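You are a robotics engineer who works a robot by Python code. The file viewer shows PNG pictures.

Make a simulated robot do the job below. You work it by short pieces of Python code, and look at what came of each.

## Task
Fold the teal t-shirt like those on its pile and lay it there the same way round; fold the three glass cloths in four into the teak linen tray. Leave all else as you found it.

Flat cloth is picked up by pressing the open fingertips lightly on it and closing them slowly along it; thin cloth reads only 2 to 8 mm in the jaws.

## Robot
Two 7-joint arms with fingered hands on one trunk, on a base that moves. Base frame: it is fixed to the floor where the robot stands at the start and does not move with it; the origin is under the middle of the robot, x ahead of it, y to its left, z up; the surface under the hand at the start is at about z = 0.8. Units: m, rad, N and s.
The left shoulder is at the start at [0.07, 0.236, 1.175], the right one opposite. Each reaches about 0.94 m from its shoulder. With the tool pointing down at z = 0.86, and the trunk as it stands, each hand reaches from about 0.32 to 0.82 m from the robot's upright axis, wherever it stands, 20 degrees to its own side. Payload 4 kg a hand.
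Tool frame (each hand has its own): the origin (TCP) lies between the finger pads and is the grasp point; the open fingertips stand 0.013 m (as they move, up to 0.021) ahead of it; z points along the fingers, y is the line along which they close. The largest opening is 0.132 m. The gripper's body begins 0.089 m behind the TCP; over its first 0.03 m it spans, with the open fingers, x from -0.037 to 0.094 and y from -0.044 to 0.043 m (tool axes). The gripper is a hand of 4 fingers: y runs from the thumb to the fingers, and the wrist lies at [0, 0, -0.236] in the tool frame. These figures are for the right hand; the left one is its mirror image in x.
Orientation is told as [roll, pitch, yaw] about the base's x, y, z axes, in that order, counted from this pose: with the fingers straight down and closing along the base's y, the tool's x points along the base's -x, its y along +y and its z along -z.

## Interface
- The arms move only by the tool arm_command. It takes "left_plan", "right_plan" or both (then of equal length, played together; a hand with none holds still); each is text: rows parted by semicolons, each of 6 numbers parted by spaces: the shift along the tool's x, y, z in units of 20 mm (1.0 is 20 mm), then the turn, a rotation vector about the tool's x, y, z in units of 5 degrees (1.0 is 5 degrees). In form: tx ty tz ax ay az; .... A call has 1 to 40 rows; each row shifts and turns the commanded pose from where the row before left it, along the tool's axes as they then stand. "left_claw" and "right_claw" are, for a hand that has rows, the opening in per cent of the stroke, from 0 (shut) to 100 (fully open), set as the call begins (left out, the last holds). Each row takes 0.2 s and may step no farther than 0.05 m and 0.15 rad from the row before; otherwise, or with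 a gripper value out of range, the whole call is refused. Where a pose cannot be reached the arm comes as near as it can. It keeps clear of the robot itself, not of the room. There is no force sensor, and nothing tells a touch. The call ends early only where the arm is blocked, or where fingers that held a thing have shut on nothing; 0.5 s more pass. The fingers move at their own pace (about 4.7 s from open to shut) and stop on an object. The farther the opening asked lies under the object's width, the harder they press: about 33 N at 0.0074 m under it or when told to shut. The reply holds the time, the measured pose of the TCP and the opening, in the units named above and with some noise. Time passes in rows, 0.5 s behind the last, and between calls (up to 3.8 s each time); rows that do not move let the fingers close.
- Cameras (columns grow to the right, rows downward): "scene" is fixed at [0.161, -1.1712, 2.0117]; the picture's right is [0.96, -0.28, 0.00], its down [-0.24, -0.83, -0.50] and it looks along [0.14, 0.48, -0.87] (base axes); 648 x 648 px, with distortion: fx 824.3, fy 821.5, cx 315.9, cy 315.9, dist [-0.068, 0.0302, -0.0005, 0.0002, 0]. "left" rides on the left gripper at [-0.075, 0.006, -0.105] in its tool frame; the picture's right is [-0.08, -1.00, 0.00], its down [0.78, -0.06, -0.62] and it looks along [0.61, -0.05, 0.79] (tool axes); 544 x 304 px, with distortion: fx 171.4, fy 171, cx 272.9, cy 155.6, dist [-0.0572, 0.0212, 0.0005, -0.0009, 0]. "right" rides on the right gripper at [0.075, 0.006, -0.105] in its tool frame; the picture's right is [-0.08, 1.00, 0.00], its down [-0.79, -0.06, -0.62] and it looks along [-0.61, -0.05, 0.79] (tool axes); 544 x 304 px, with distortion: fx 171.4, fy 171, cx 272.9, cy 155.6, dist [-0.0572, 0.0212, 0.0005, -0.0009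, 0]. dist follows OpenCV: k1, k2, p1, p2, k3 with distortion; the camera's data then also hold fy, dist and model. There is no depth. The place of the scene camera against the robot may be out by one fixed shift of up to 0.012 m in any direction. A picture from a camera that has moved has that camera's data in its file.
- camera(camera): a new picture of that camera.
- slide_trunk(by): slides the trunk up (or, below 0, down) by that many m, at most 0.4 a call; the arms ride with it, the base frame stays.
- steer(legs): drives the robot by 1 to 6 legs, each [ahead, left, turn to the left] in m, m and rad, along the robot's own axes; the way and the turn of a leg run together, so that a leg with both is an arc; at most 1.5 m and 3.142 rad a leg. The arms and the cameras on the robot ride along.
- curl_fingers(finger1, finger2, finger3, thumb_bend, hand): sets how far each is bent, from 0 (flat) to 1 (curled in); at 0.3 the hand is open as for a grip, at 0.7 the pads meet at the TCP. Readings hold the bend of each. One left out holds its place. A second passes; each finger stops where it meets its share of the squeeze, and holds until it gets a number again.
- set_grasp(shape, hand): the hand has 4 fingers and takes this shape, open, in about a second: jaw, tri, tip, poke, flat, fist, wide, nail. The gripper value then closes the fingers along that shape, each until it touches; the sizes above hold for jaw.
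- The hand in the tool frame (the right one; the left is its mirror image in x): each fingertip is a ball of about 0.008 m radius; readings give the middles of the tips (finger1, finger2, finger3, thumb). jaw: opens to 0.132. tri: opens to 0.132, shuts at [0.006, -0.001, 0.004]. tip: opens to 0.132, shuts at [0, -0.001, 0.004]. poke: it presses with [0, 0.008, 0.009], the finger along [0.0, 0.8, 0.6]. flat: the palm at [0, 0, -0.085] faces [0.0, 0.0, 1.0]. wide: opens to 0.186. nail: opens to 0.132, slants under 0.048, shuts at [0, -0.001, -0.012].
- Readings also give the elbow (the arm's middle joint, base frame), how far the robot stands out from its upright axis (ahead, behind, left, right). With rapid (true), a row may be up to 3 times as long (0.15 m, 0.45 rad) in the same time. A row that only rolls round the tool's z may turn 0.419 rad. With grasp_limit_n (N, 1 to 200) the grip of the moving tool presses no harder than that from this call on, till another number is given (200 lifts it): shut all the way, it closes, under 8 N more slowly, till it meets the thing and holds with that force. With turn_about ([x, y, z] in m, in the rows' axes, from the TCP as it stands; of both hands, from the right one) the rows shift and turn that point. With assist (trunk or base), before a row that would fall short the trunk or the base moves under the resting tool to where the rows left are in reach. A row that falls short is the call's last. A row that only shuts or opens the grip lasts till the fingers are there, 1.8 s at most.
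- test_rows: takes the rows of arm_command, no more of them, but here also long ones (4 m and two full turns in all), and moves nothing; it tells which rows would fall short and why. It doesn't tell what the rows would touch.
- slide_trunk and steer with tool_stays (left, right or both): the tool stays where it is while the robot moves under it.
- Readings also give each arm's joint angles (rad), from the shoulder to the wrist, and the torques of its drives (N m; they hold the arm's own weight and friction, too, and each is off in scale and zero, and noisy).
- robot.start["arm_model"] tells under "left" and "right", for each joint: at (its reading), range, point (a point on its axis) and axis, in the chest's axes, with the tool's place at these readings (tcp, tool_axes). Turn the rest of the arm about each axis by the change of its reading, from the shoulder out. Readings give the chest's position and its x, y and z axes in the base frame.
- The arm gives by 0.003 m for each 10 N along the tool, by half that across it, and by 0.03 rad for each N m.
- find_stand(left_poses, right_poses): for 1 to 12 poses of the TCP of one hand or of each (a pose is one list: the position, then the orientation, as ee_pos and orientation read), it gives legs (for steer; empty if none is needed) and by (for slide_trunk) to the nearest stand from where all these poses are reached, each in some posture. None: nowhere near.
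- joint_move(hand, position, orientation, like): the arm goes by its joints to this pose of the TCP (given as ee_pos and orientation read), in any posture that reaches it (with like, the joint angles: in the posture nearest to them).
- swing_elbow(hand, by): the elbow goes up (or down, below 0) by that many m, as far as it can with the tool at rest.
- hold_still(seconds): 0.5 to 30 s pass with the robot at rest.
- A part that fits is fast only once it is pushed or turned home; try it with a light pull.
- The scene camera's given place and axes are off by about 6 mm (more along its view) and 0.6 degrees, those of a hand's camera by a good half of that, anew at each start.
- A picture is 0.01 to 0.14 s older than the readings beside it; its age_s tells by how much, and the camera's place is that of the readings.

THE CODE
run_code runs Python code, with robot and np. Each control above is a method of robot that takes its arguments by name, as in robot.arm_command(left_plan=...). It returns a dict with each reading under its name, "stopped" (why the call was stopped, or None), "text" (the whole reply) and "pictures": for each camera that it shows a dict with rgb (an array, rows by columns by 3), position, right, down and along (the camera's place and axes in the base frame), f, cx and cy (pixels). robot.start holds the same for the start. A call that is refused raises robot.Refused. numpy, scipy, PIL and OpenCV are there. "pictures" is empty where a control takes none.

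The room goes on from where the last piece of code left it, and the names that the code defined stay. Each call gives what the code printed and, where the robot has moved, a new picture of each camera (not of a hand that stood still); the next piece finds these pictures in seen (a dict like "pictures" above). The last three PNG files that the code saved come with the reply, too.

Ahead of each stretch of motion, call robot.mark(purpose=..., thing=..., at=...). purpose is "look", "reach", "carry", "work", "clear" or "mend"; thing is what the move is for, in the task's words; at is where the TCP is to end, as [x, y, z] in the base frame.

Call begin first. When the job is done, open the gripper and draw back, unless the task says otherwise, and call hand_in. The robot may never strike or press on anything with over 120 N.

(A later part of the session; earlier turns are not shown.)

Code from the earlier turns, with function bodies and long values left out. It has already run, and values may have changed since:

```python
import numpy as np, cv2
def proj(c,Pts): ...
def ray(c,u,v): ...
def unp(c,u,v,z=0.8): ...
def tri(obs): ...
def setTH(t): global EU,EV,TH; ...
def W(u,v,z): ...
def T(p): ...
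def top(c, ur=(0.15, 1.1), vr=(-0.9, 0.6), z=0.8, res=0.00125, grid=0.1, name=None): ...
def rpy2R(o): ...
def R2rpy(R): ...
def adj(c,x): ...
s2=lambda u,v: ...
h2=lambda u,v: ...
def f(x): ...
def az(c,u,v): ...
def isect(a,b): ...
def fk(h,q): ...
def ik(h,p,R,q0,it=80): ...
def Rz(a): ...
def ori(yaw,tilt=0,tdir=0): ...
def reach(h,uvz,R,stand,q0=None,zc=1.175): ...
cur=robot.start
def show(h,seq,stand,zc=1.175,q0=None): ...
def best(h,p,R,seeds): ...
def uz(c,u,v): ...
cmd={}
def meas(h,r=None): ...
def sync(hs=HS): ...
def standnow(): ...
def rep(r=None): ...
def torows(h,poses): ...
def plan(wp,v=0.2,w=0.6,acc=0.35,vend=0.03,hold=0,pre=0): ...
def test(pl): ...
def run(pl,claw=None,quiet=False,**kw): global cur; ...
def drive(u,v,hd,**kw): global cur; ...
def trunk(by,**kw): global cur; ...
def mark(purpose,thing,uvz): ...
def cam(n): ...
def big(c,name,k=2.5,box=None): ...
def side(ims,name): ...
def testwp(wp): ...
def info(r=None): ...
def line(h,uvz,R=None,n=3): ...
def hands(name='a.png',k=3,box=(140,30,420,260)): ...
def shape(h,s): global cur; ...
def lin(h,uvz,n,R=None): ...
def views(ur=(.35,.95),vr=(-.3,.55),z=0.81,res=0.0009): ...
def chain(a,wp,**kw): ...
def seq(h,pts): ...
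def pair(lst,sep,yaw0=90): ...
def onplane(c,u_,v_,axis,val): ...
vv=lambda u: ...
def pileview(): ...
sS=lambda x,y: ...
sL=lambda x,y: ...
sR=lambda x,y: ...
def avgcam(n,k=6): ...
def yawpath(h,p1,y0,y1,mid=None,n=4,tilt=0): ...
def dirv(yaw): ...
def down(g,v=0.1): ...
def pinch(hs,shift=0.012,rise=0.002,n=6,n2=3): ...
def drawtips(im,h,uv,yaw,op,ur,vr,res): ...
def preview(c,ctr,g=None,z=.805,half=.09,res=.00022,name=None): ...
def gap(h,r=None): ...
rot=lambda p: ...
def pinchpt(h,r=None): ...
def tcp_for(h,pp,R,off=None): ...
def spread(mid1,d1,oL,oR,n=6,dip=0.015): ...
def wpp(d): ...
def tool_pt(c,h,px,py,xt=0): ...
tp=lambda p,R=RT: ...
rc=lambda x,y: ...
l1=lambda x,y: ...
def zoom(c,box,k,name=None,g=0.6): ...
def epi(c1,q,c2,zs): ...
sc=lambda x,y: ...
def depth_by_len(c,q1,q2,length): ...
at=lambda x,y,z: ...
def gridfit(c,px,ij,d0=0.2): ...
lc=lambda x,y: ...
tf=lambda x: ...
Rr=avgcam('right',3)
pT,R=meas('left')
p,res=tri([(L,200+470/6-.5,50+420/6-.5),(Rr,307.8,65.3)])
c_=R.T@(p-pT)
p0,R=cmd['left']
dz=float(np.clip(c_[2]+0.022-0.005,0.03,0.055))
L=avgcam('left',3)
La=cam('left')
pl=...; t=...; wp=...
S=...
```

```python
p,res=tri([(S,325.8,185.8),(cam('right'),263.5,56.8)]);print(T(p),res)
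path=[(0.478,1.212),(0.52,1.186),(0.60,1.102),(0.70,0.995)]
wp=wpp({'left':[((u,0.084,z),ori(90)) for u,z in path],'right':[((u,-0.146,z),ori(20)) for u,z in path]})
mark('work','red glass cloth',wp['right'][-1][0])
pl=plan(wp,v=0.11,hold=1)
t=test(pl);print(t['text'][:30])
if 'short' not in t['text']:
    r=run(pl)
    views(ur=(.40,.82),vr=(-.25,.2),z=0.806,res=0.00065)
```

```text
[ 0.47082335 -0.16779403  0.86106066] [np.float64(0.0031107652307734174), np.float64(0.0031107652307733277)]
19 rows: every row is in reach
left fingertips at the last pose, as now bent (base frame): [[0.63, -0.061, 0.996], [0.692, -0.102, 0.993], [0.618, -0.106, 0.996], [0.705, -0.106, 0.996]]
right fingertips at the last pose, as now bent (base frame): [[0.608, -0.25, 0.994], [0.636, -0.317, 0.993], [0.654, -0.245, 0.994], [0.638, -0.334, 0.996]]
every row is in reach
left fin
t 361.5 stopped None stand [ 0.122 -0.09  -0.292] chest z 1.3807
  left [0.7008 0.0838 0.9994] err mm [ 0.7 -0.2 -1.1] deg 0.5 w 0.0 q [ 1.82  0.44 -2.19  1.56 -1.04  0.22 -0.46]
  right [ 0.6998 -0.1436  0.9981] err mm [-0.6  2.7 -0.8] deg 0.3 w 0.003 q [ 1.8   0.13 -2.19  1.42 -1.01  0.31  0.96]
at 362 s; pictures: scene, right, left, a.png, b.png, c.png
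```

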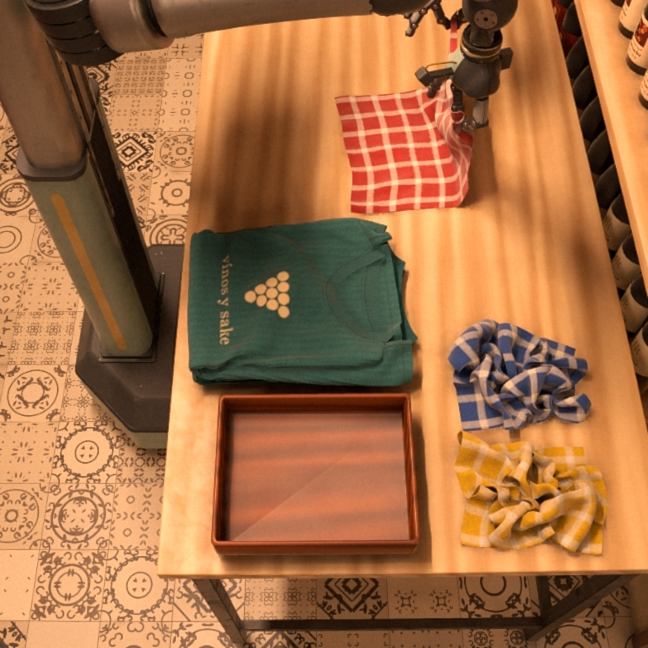

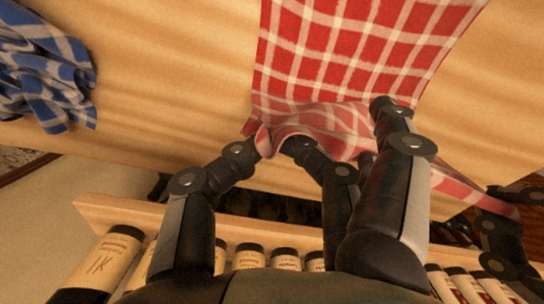

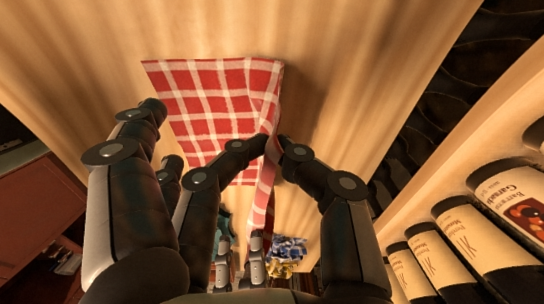

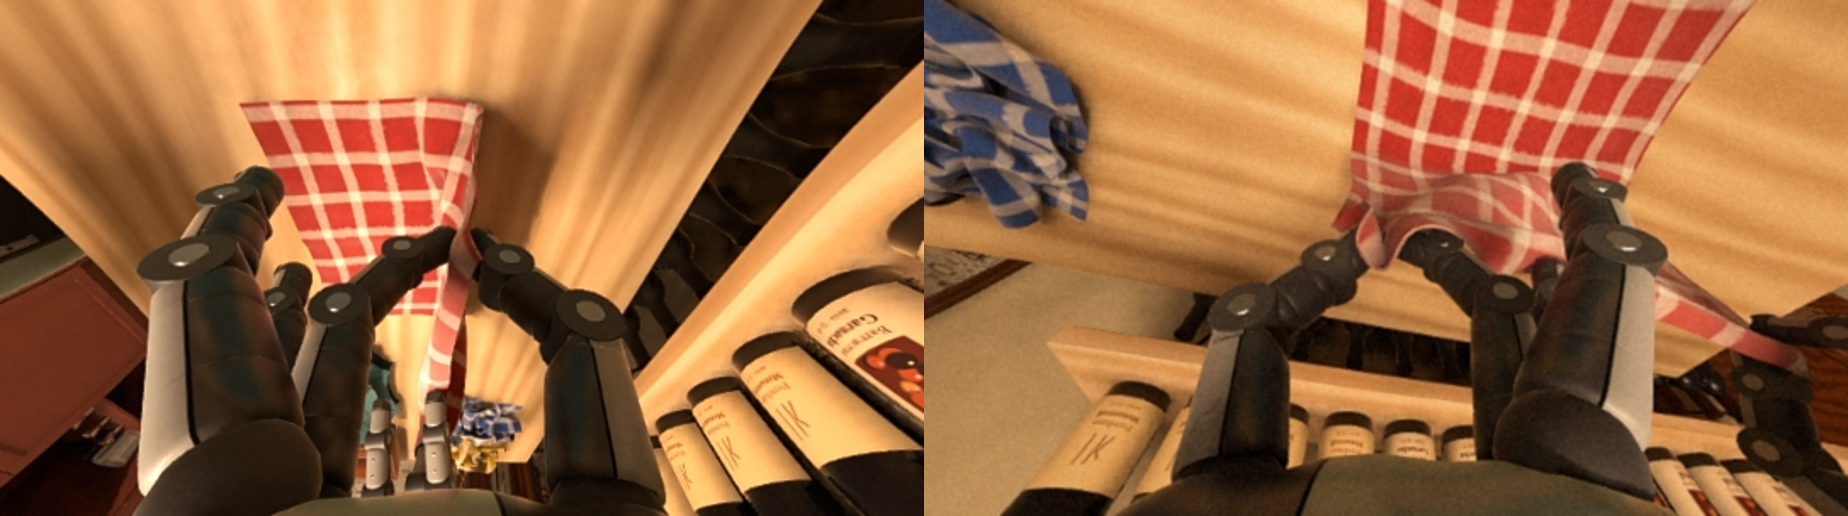

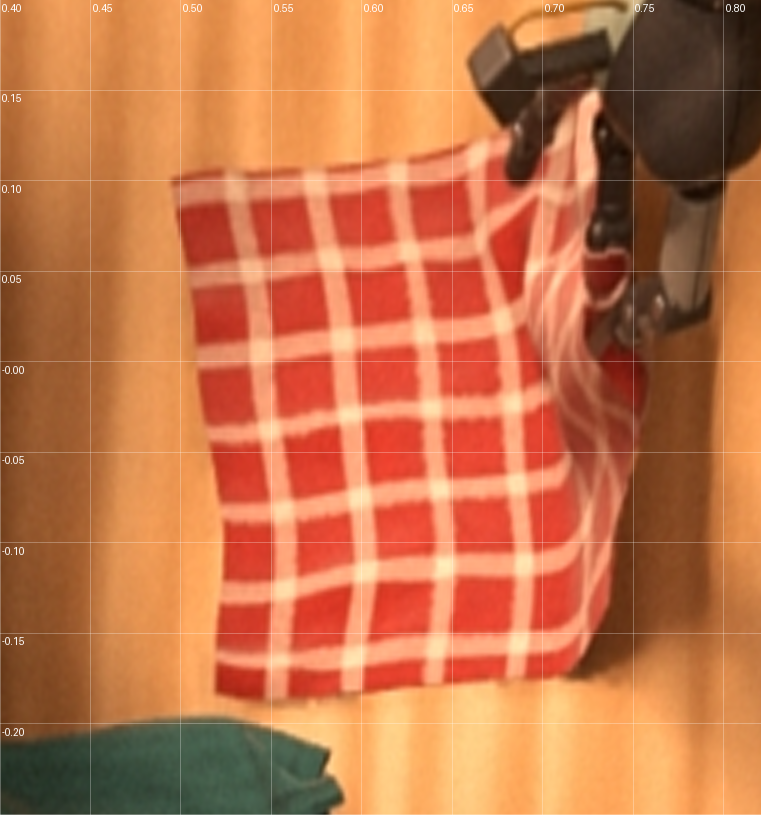

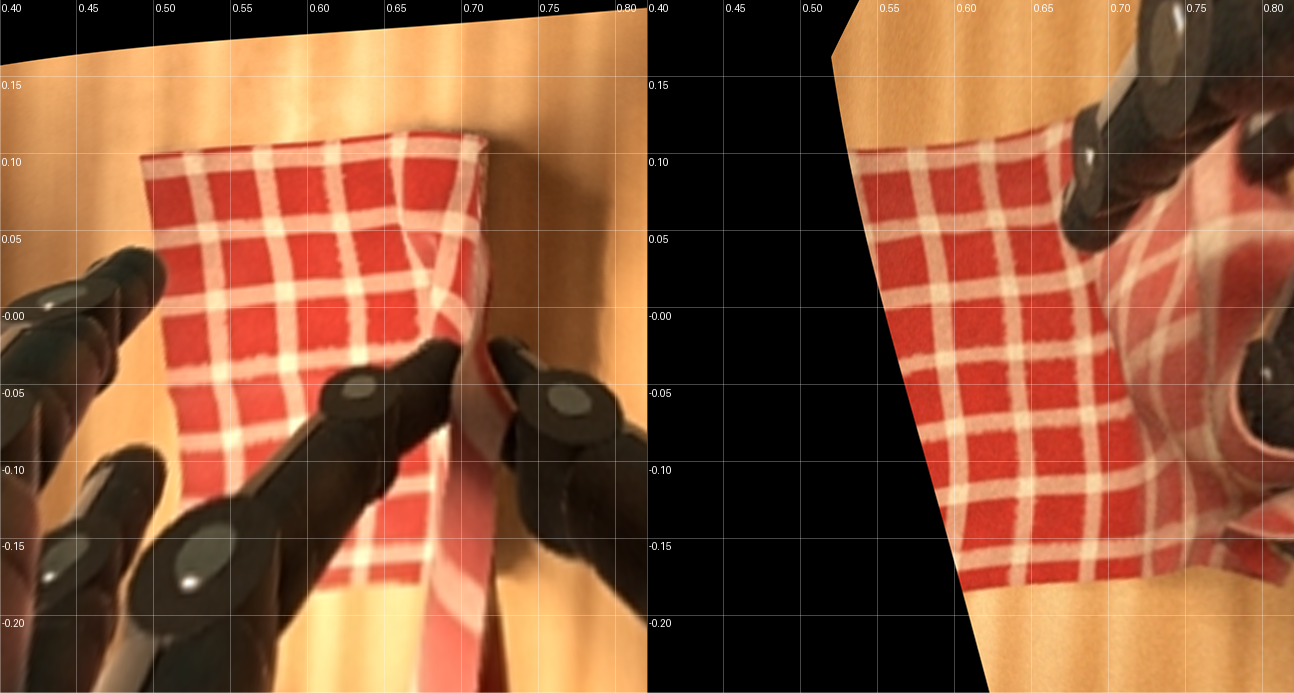

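```python
path=[(0.655,0.965,.3),(0.597,0.915,.65),(0.558,0.86,.9),(0.543,0.832,1)]
wp=wpp({'left':[((u,0.085,z),ori(90+5*s)) for u,z,s in path],'right':[((u+0.028*s,-0.145+0.003*s,z+0.002),ori(20-12*s)) for u,z,s in path]})
mark('work','red glass cloth',wp['right'][-1][0])
pl=plan(wp,v=0.10,hold=1)
t=test(pl);print(t['text'][:30])
if 'short' not in t['text']:
    r=run(pl)
    views(ur=(.42,.78),vr=(-.25,.17),z=0.807,res=0.00055)
```

```text
14 rows: every row is in reach
left fingertips at the last pose, as now bent (base frame): [[0.476, -0.026, 0.833], [0.541, -0.061, 0.829], [0.468, -0.071, 0.832], [0.555, -0.064, 0.832]]
right fingertips at the last pose, as now bent (base frame): [[0.501, -0.208, 0.833], [0.515, -0.279, 0.832], [0.547, -0.212, 0.834], [0.512, -0.297, 0.835]]
every row is in reach
left fin
t 365.1 stopped None stand [ 0.122 -0.09  -0.292] chest z 1.3816
  left [0.5446 0.0849 0.8365] err mm [ 1.5 -0.2 -0.9] deg 0.6 w 0.0 q [ 1.42  0.57 -2.17  1.83 -0.92 -0.29 -0.28]
  right [ 0.571  -0.1419  0.8369] err mm [-0.3  0.5 -1. ] deg 0.2 w 0.003 q [ 1.43  0.2  -2.16  1.6  -0.96 -0.16  1.25]
at 365 s; pictures: scene, right, left, a.png, b.png, c.png
```

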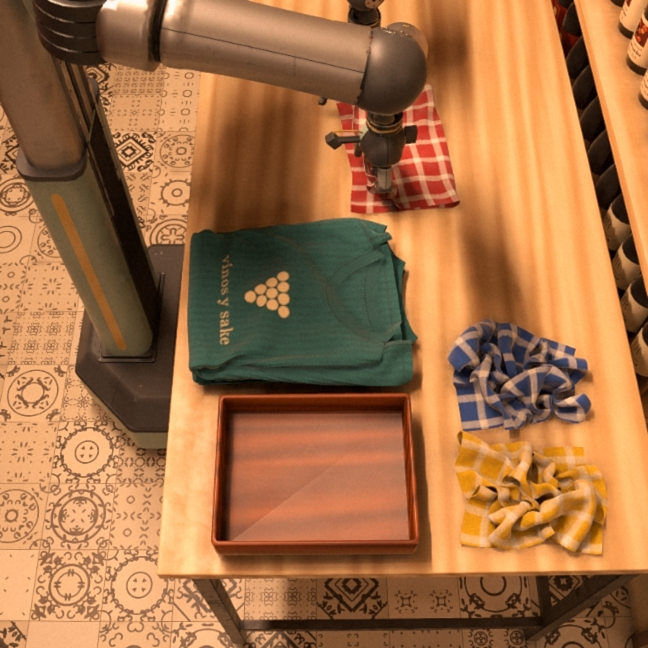

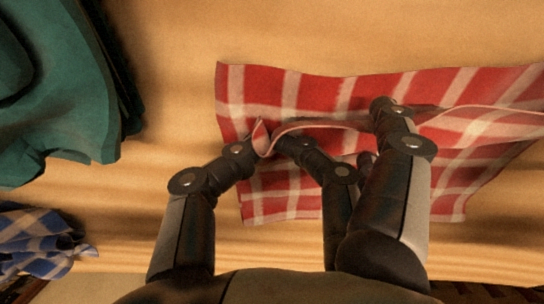

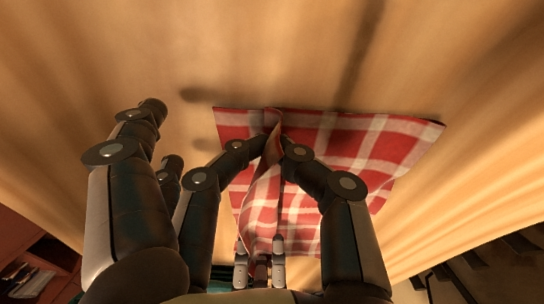

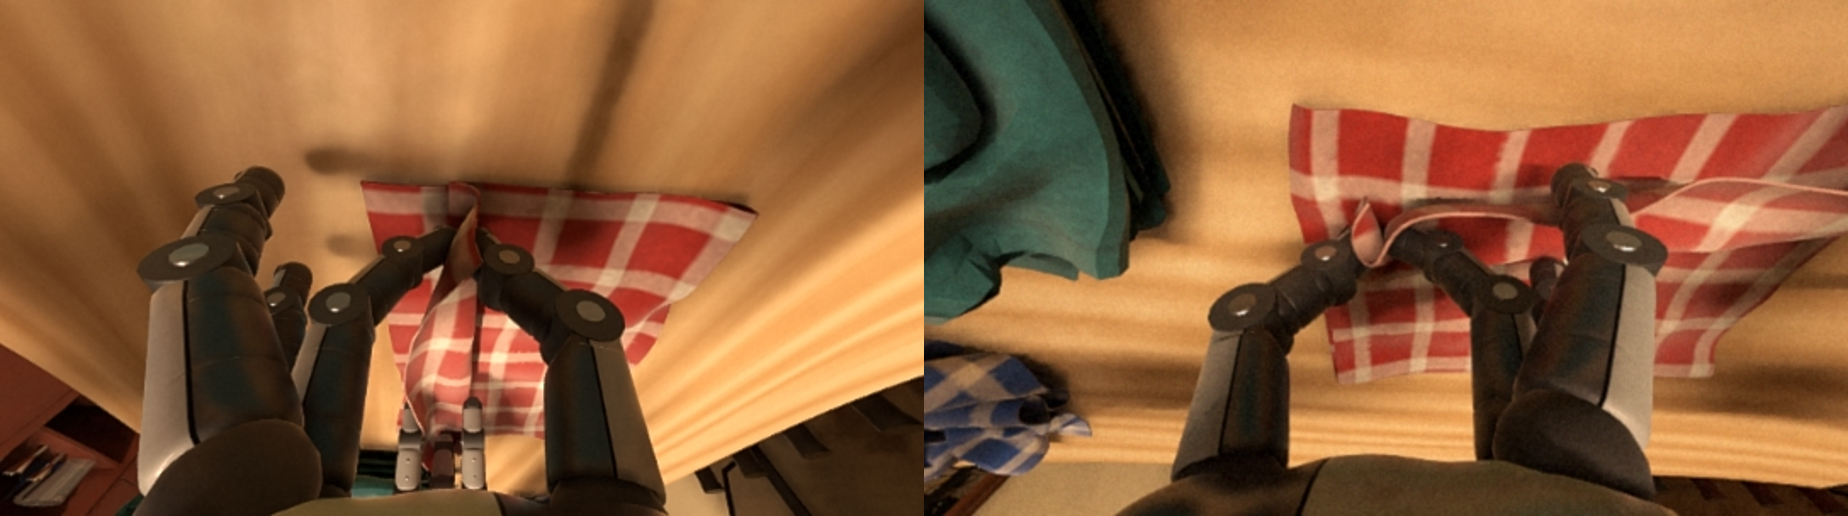

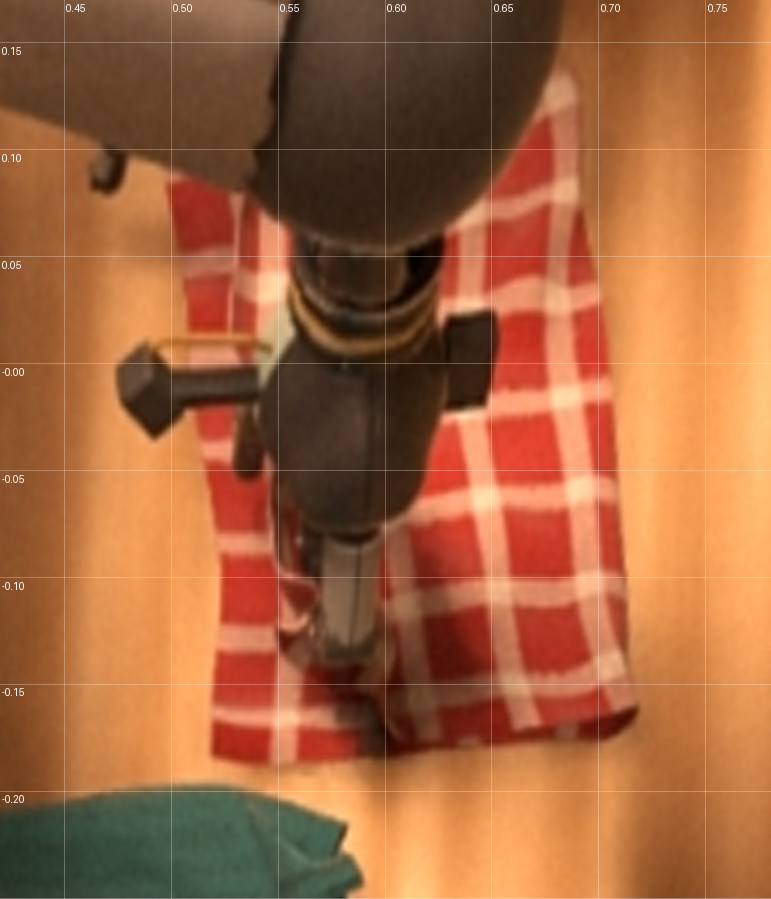

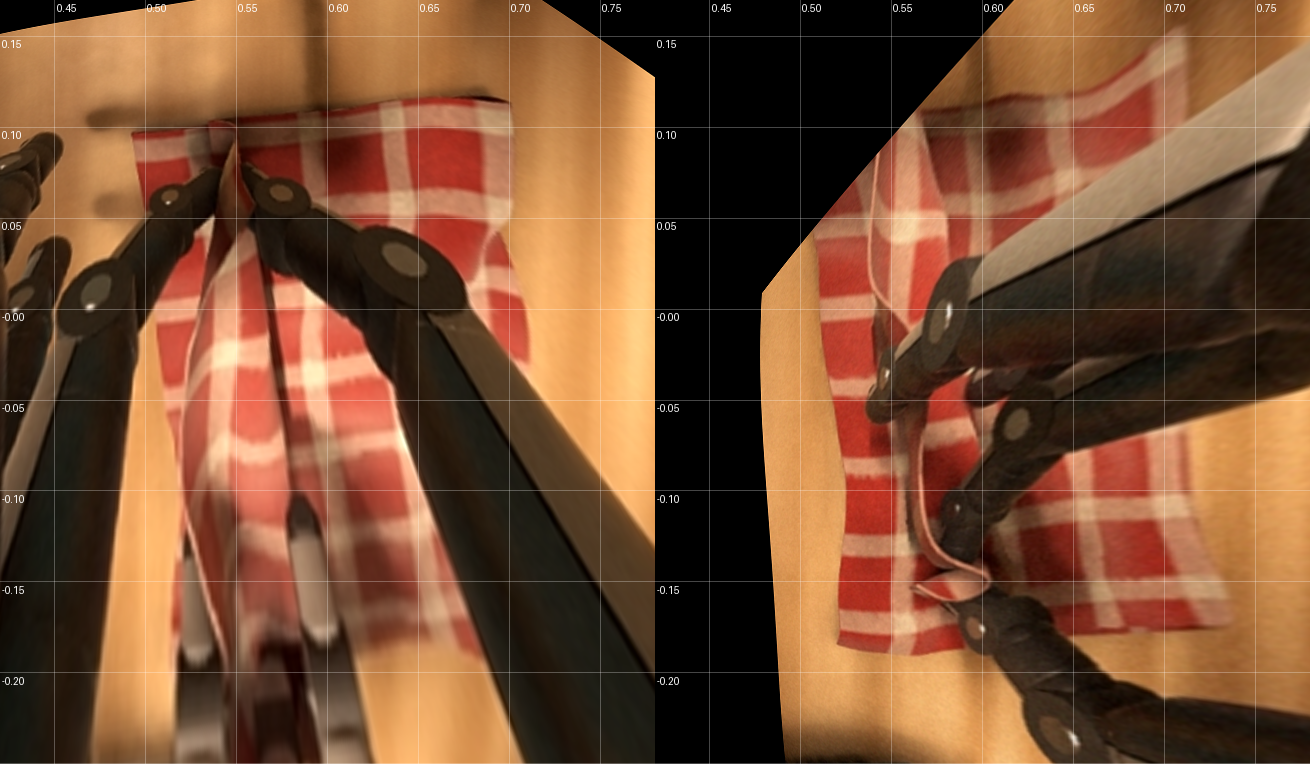

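```python
path=[(0.58,0.89,1),(0.65,0.95,1),(0.705,0.972,1),(0.728,0.972,1)]
wp=wpp({'left':[((u,0.087+0.06*(u-0.54),z),ori(95)) for u,z,s in path],'right':[((u+0.028,-0.140+0.06*(u-0.54),z+0.002),ori(8)) for u,z,s in path]})
mark('mend','red glass cloth',wp['right'][-1][0])
pl=plan(wp,v=0.11)
t=test(pl);print(t['text'][:30])
if 'short' not in t['text']:
    r=run(pl)
    views(ur=(.42,.80),vr=(-.25,.17),z=0.807,res=0.00055)
```

```text
13 rows: every row is in reach
left fingertips at the last pose, as now bent (base frame): [[0.658, -0.061, 0.974], [0.722, -0.097, 0.97], [0.649, -0.107, 0.973], [0.736, -0.099, 0.973]]
right fingertips at the last pose, as now bent (base frame): [[0.683, -0.244, 0.973], [0.697, -0.315, 0.972], [0.729, -0.248, 0.973], [0.694, -0.333, 0.975]]
every row is in reach
left fin
t 368.1 stopped None stand [ 0.122 -0.09  -0.292] chest z 1.3825
  left [0.7295 0.0982 0.9772] err mm [ 1.4 -0.1 -0.2] deg 0.7 w 0.0 q [ 1.67  0.45 -2.06  1.38 -1.14  0.17 -0.54]
  right [ 0.7572 -0.1284  0.9773] err mm [ 0.9  0.6 -0.6] deg 0.4 w 0.003 q [ 1.64 -0.   -2.12  0.99 -1.14  0.34  0.91]
at 368 s; pictures: scene, right, left, a.png, b.png, c.png
```

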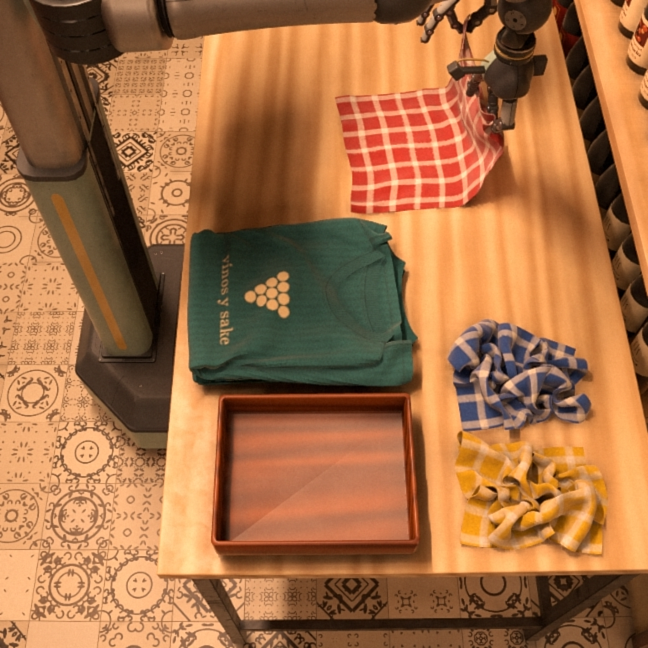

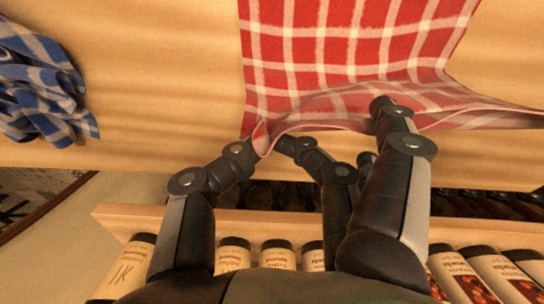

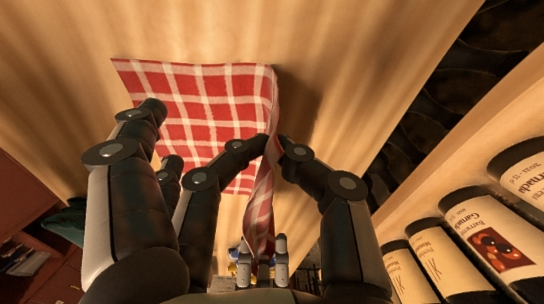

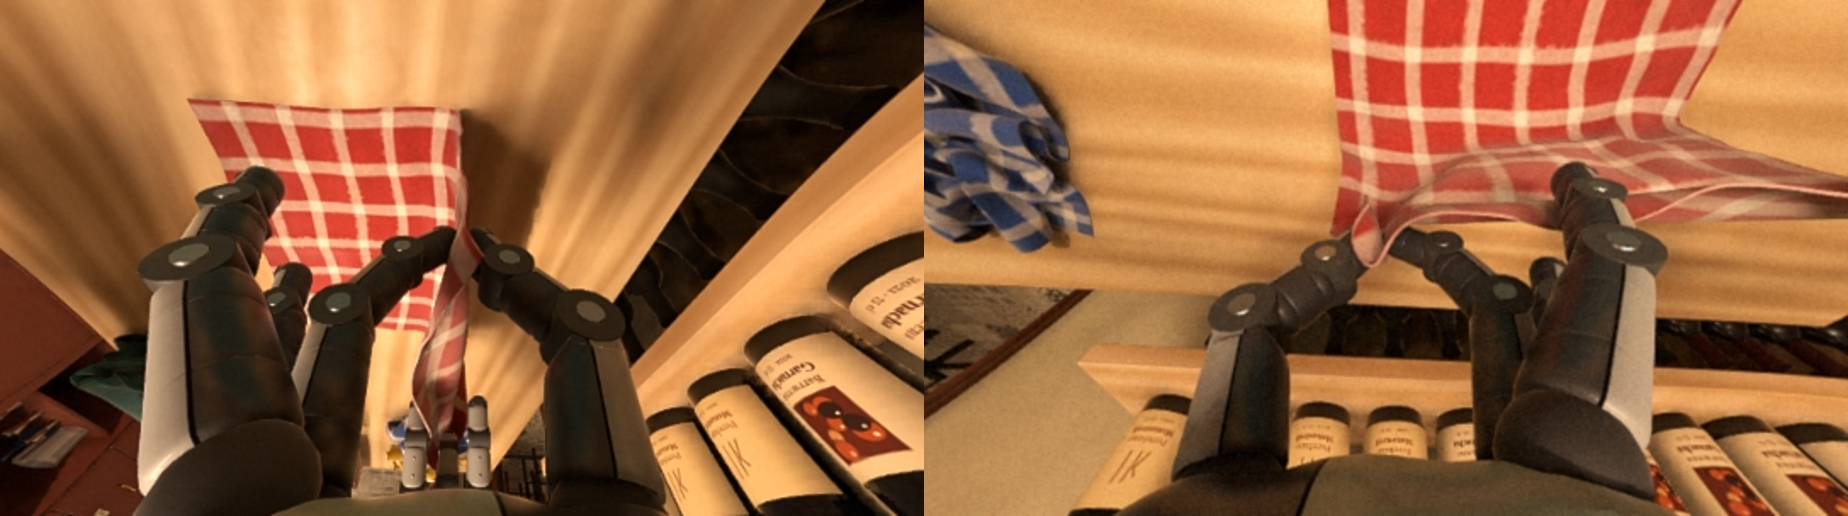

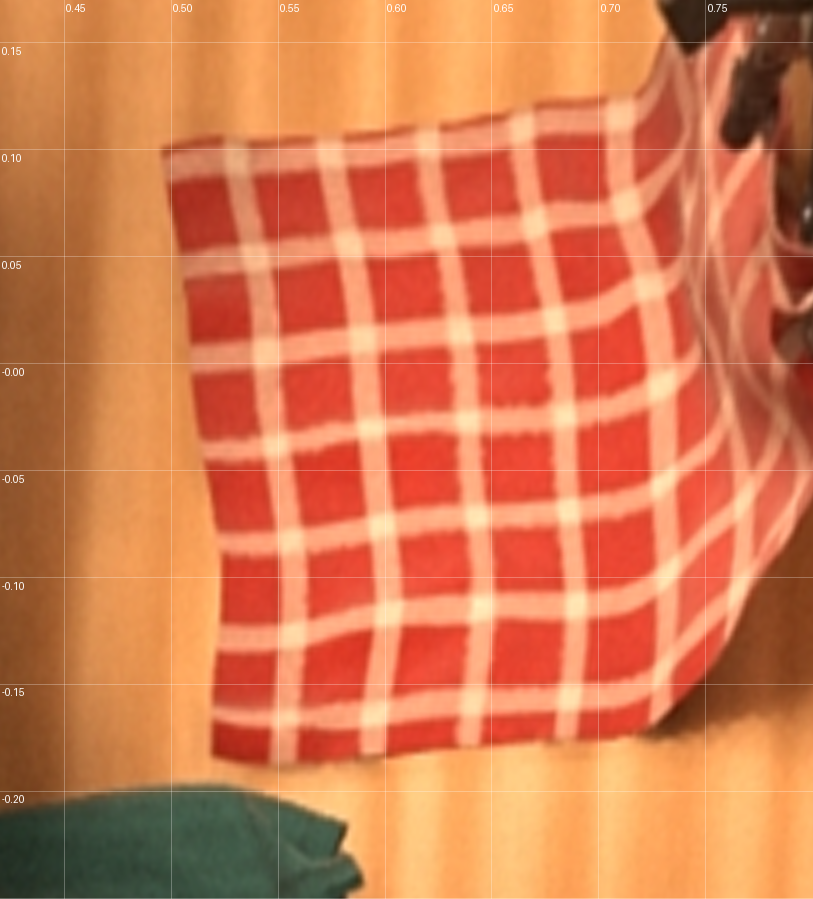

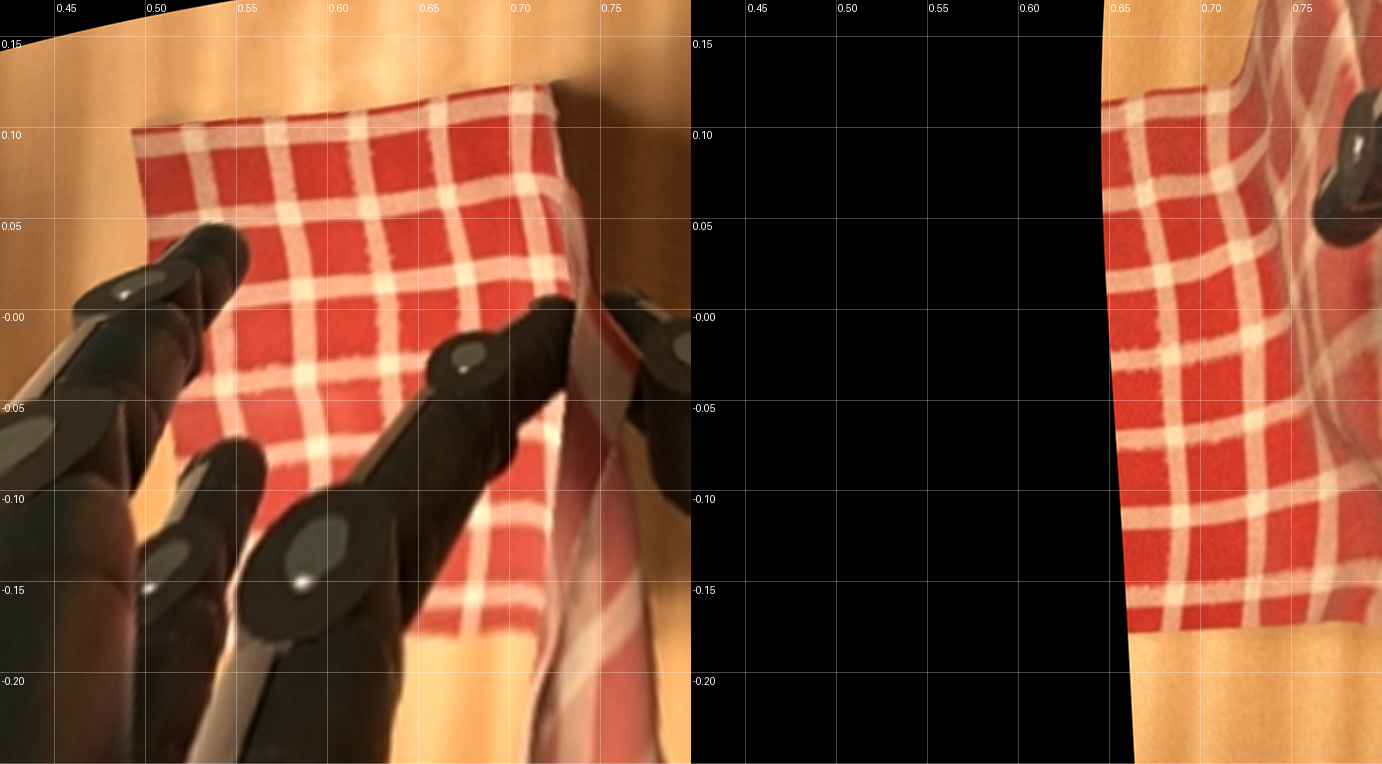

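```python
path=[(0.722,0.957),(0.67,0.935),(0.60,0.892),(0.562,0.853),(0.545,0.830)]
wp=wpp({'left':[((u,0.085+0.06*(u-0.54),z),ori(95)) for u,z in path],'right':[((u+0.028,-0.142+0.06*(u-0.54),z+0.002),ori(8)) for u,z in path]})
mark('work','red glass cloth',wp['right'][-1][0])
pl=plan(wp,v=0.10,hold=1)
r=run(pl)
views(ur=(.42,.80),vr=(-.25,.17),z=0.807,res=0.00055)
```

```text
t 371.8 stopped None stand [ 0.122 -0.09  -0.292] chest z 1.3823
  left [0.5461 0.0845 0.8345] err mm [ 1.  -0.9 -0.9] deg 0.6 w 0.0 q [ 1.41  0.57 -2.17  1.82 -0.92 -0.29 -0.29]
  right [ 0.5732 -0.1413  0.8347] err mm [-0.2  0.7 -1.1] deg 0.4 w 0.003 q [ 1.42  0.19 -2.16  1.59 -0.96 -0.15  1.25]
at 372 s; pictures: scene, right, left, a.png, b.png, c.png
```

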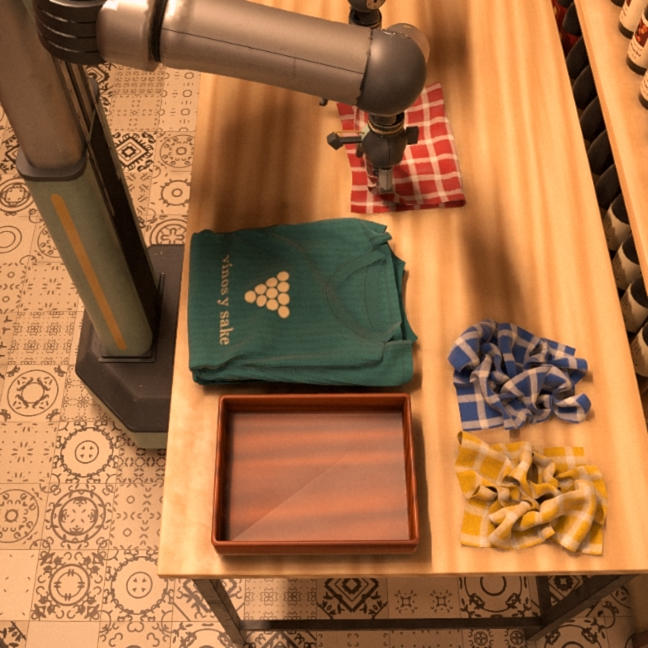

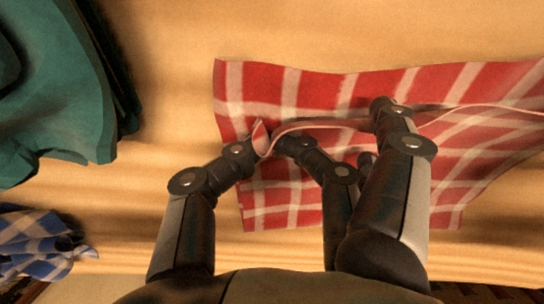

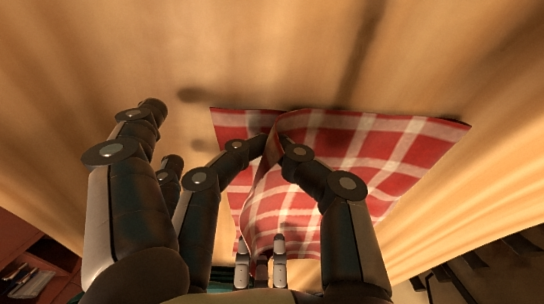

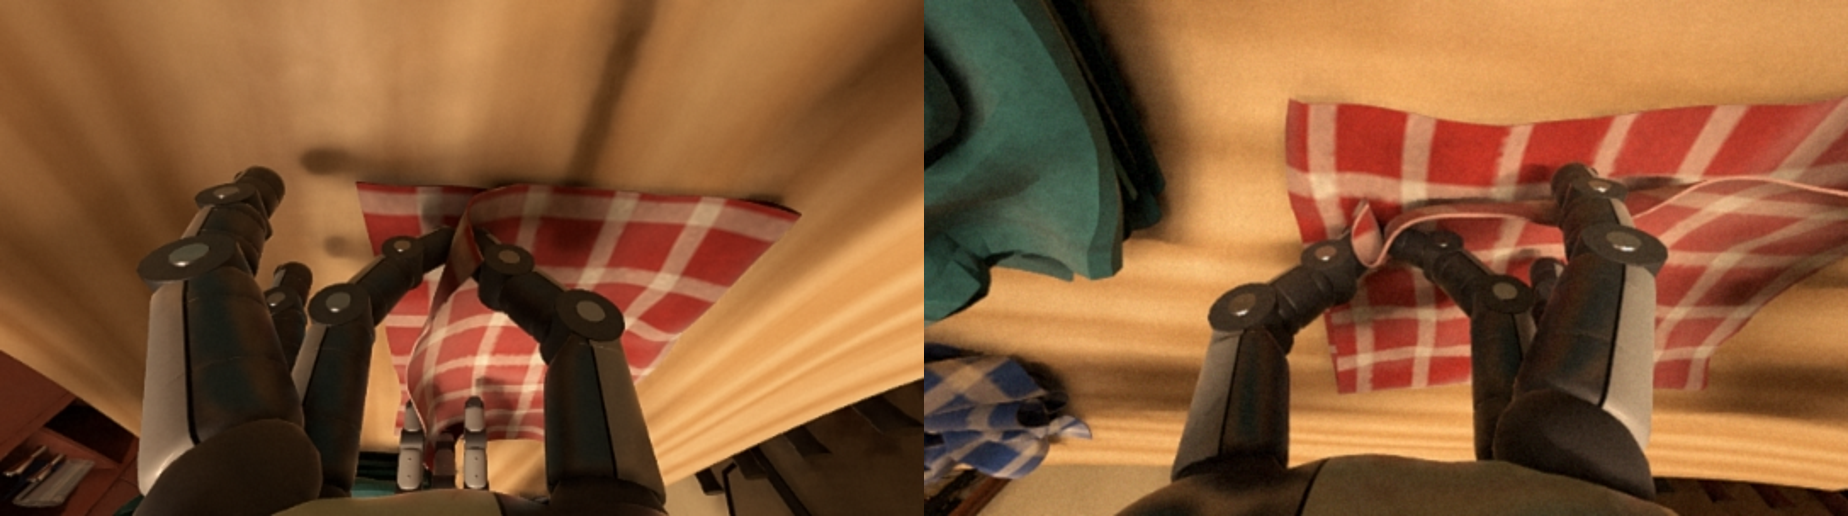

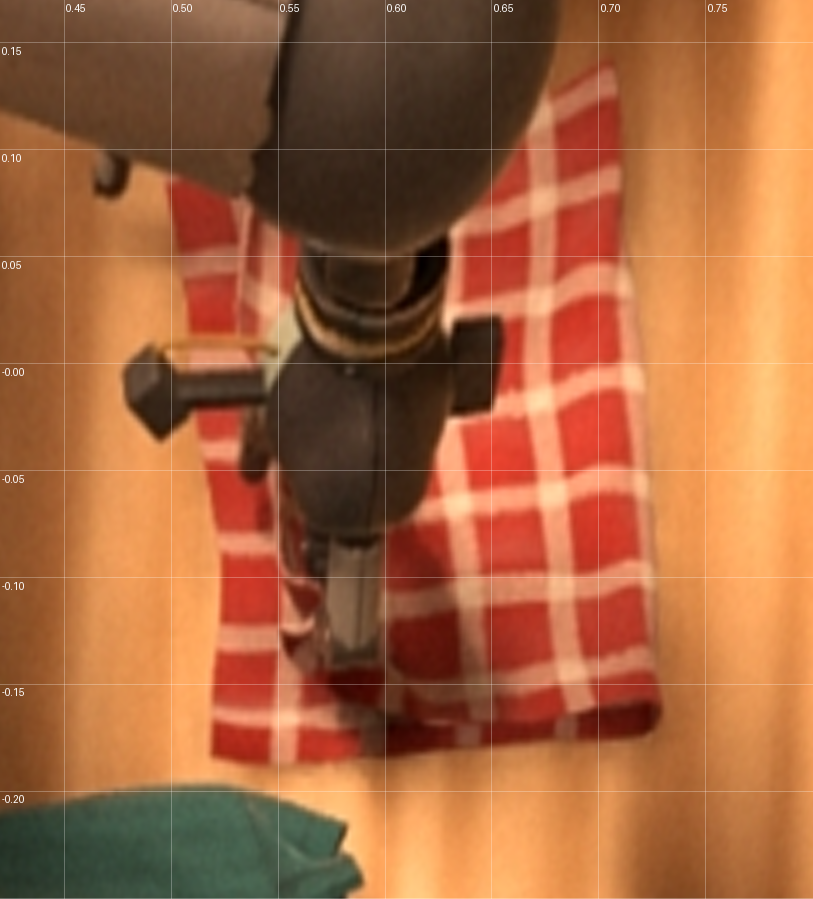

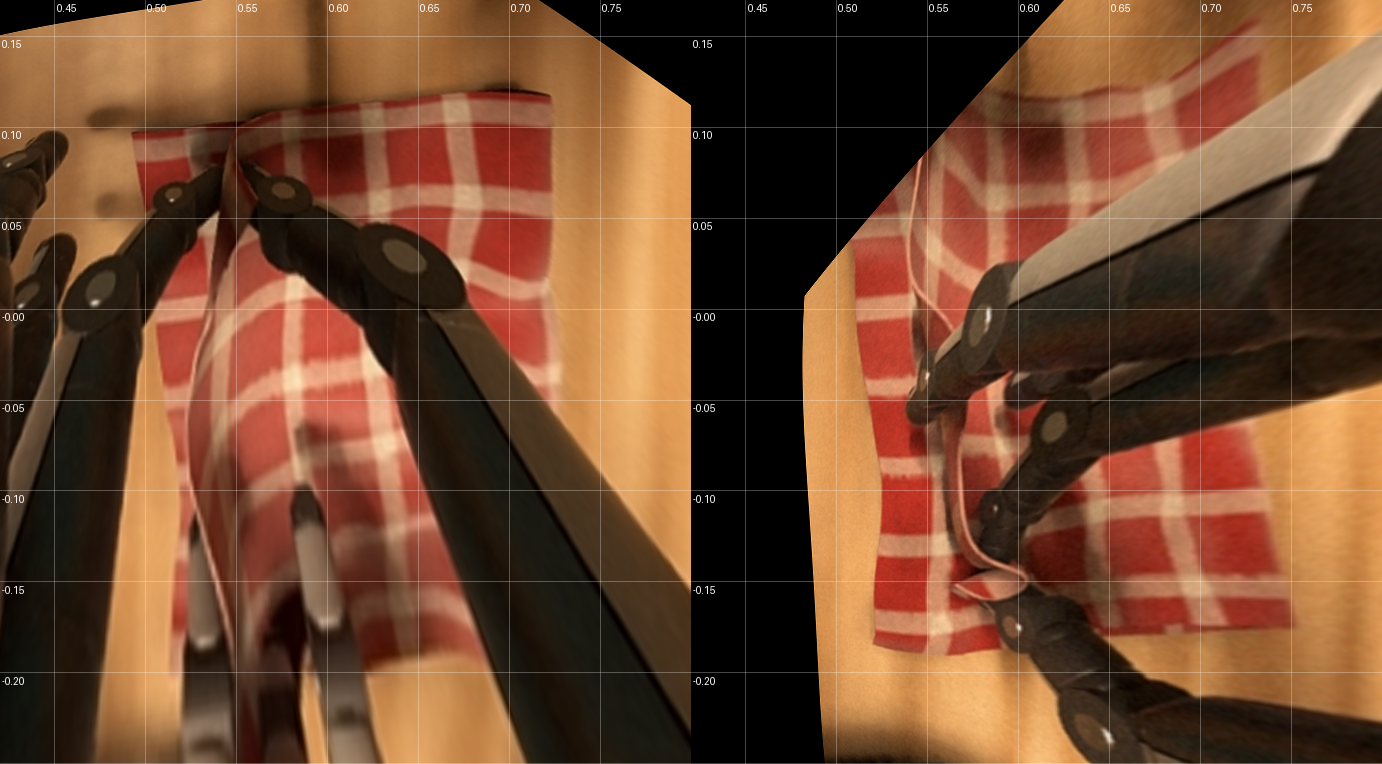

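```python
path=[(0.59,0.89),(0.66,0.945),(0.72,0.962),(0.734,0.958)]
mk=lambda path:wpp({'left':[((u,0.085+0.06*(u-0.54),z),ori(95)) for u,z in path],'right':[((u+0.029,-0.142+0.06*(u-0.54),z+0.002),ori(8)) for u,z in path]})
mark('mend','red glass cloth',(0.587,-0.141,0.833))
pl=plan(mk(path),v=0.13)
pl=chain(pl,mk([(0.725,0.948),(0.675,0.925),(0.61,0.885),(0.575,0.85),(0.559,0.829)]),v=0.11,hold=1)
t=test(pl);print(t['text'][:30])
if 'short' not in t['text']:
    r=run(pl)
    views(ur=(.42,.80),vr=(-.25,.17),z=0.807,res=0.00055)
```

```text
24 rows: every row is in reach
left fingertips at the last pose, as now bent (base frame): [[0.492, -0.029, 0.83], [0.557, -0.064, 0.827], [0.484, -0.074, 0.829], [0.57, -0.067, 0.83]]
right fingertips at the last pose, as now bent (base frame): [[0.517, -0.211, 0.83], [0.531, -0.283, 0.829], [0.563, -0.216, 0.83], [0.529, -0.3, 0.832]]
every row is in reach
left fin
t 376.8 stopped None stand [ 0.122 -0.09  -0.292] chest z 1.3822
  left [0.5604 0.0856 0.8331] err mm [ 1.3 -0.6 -1.4] deg 0.6 w 0.0 q [ 1.41  0.56 -2.15  1.77 -0.93 -0.26 -0.32]
  right [ 0.5884 -0.141   0.8339] err mm [ 0.1  0.2 -1. ] deg 0.2 w 0.003 q [ 1.42  0.18 -2.15  1.54 -0.96 -0.13  1.21]
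at 377 s; pictures: scene, right, left, a.png, b.png, c.png
```

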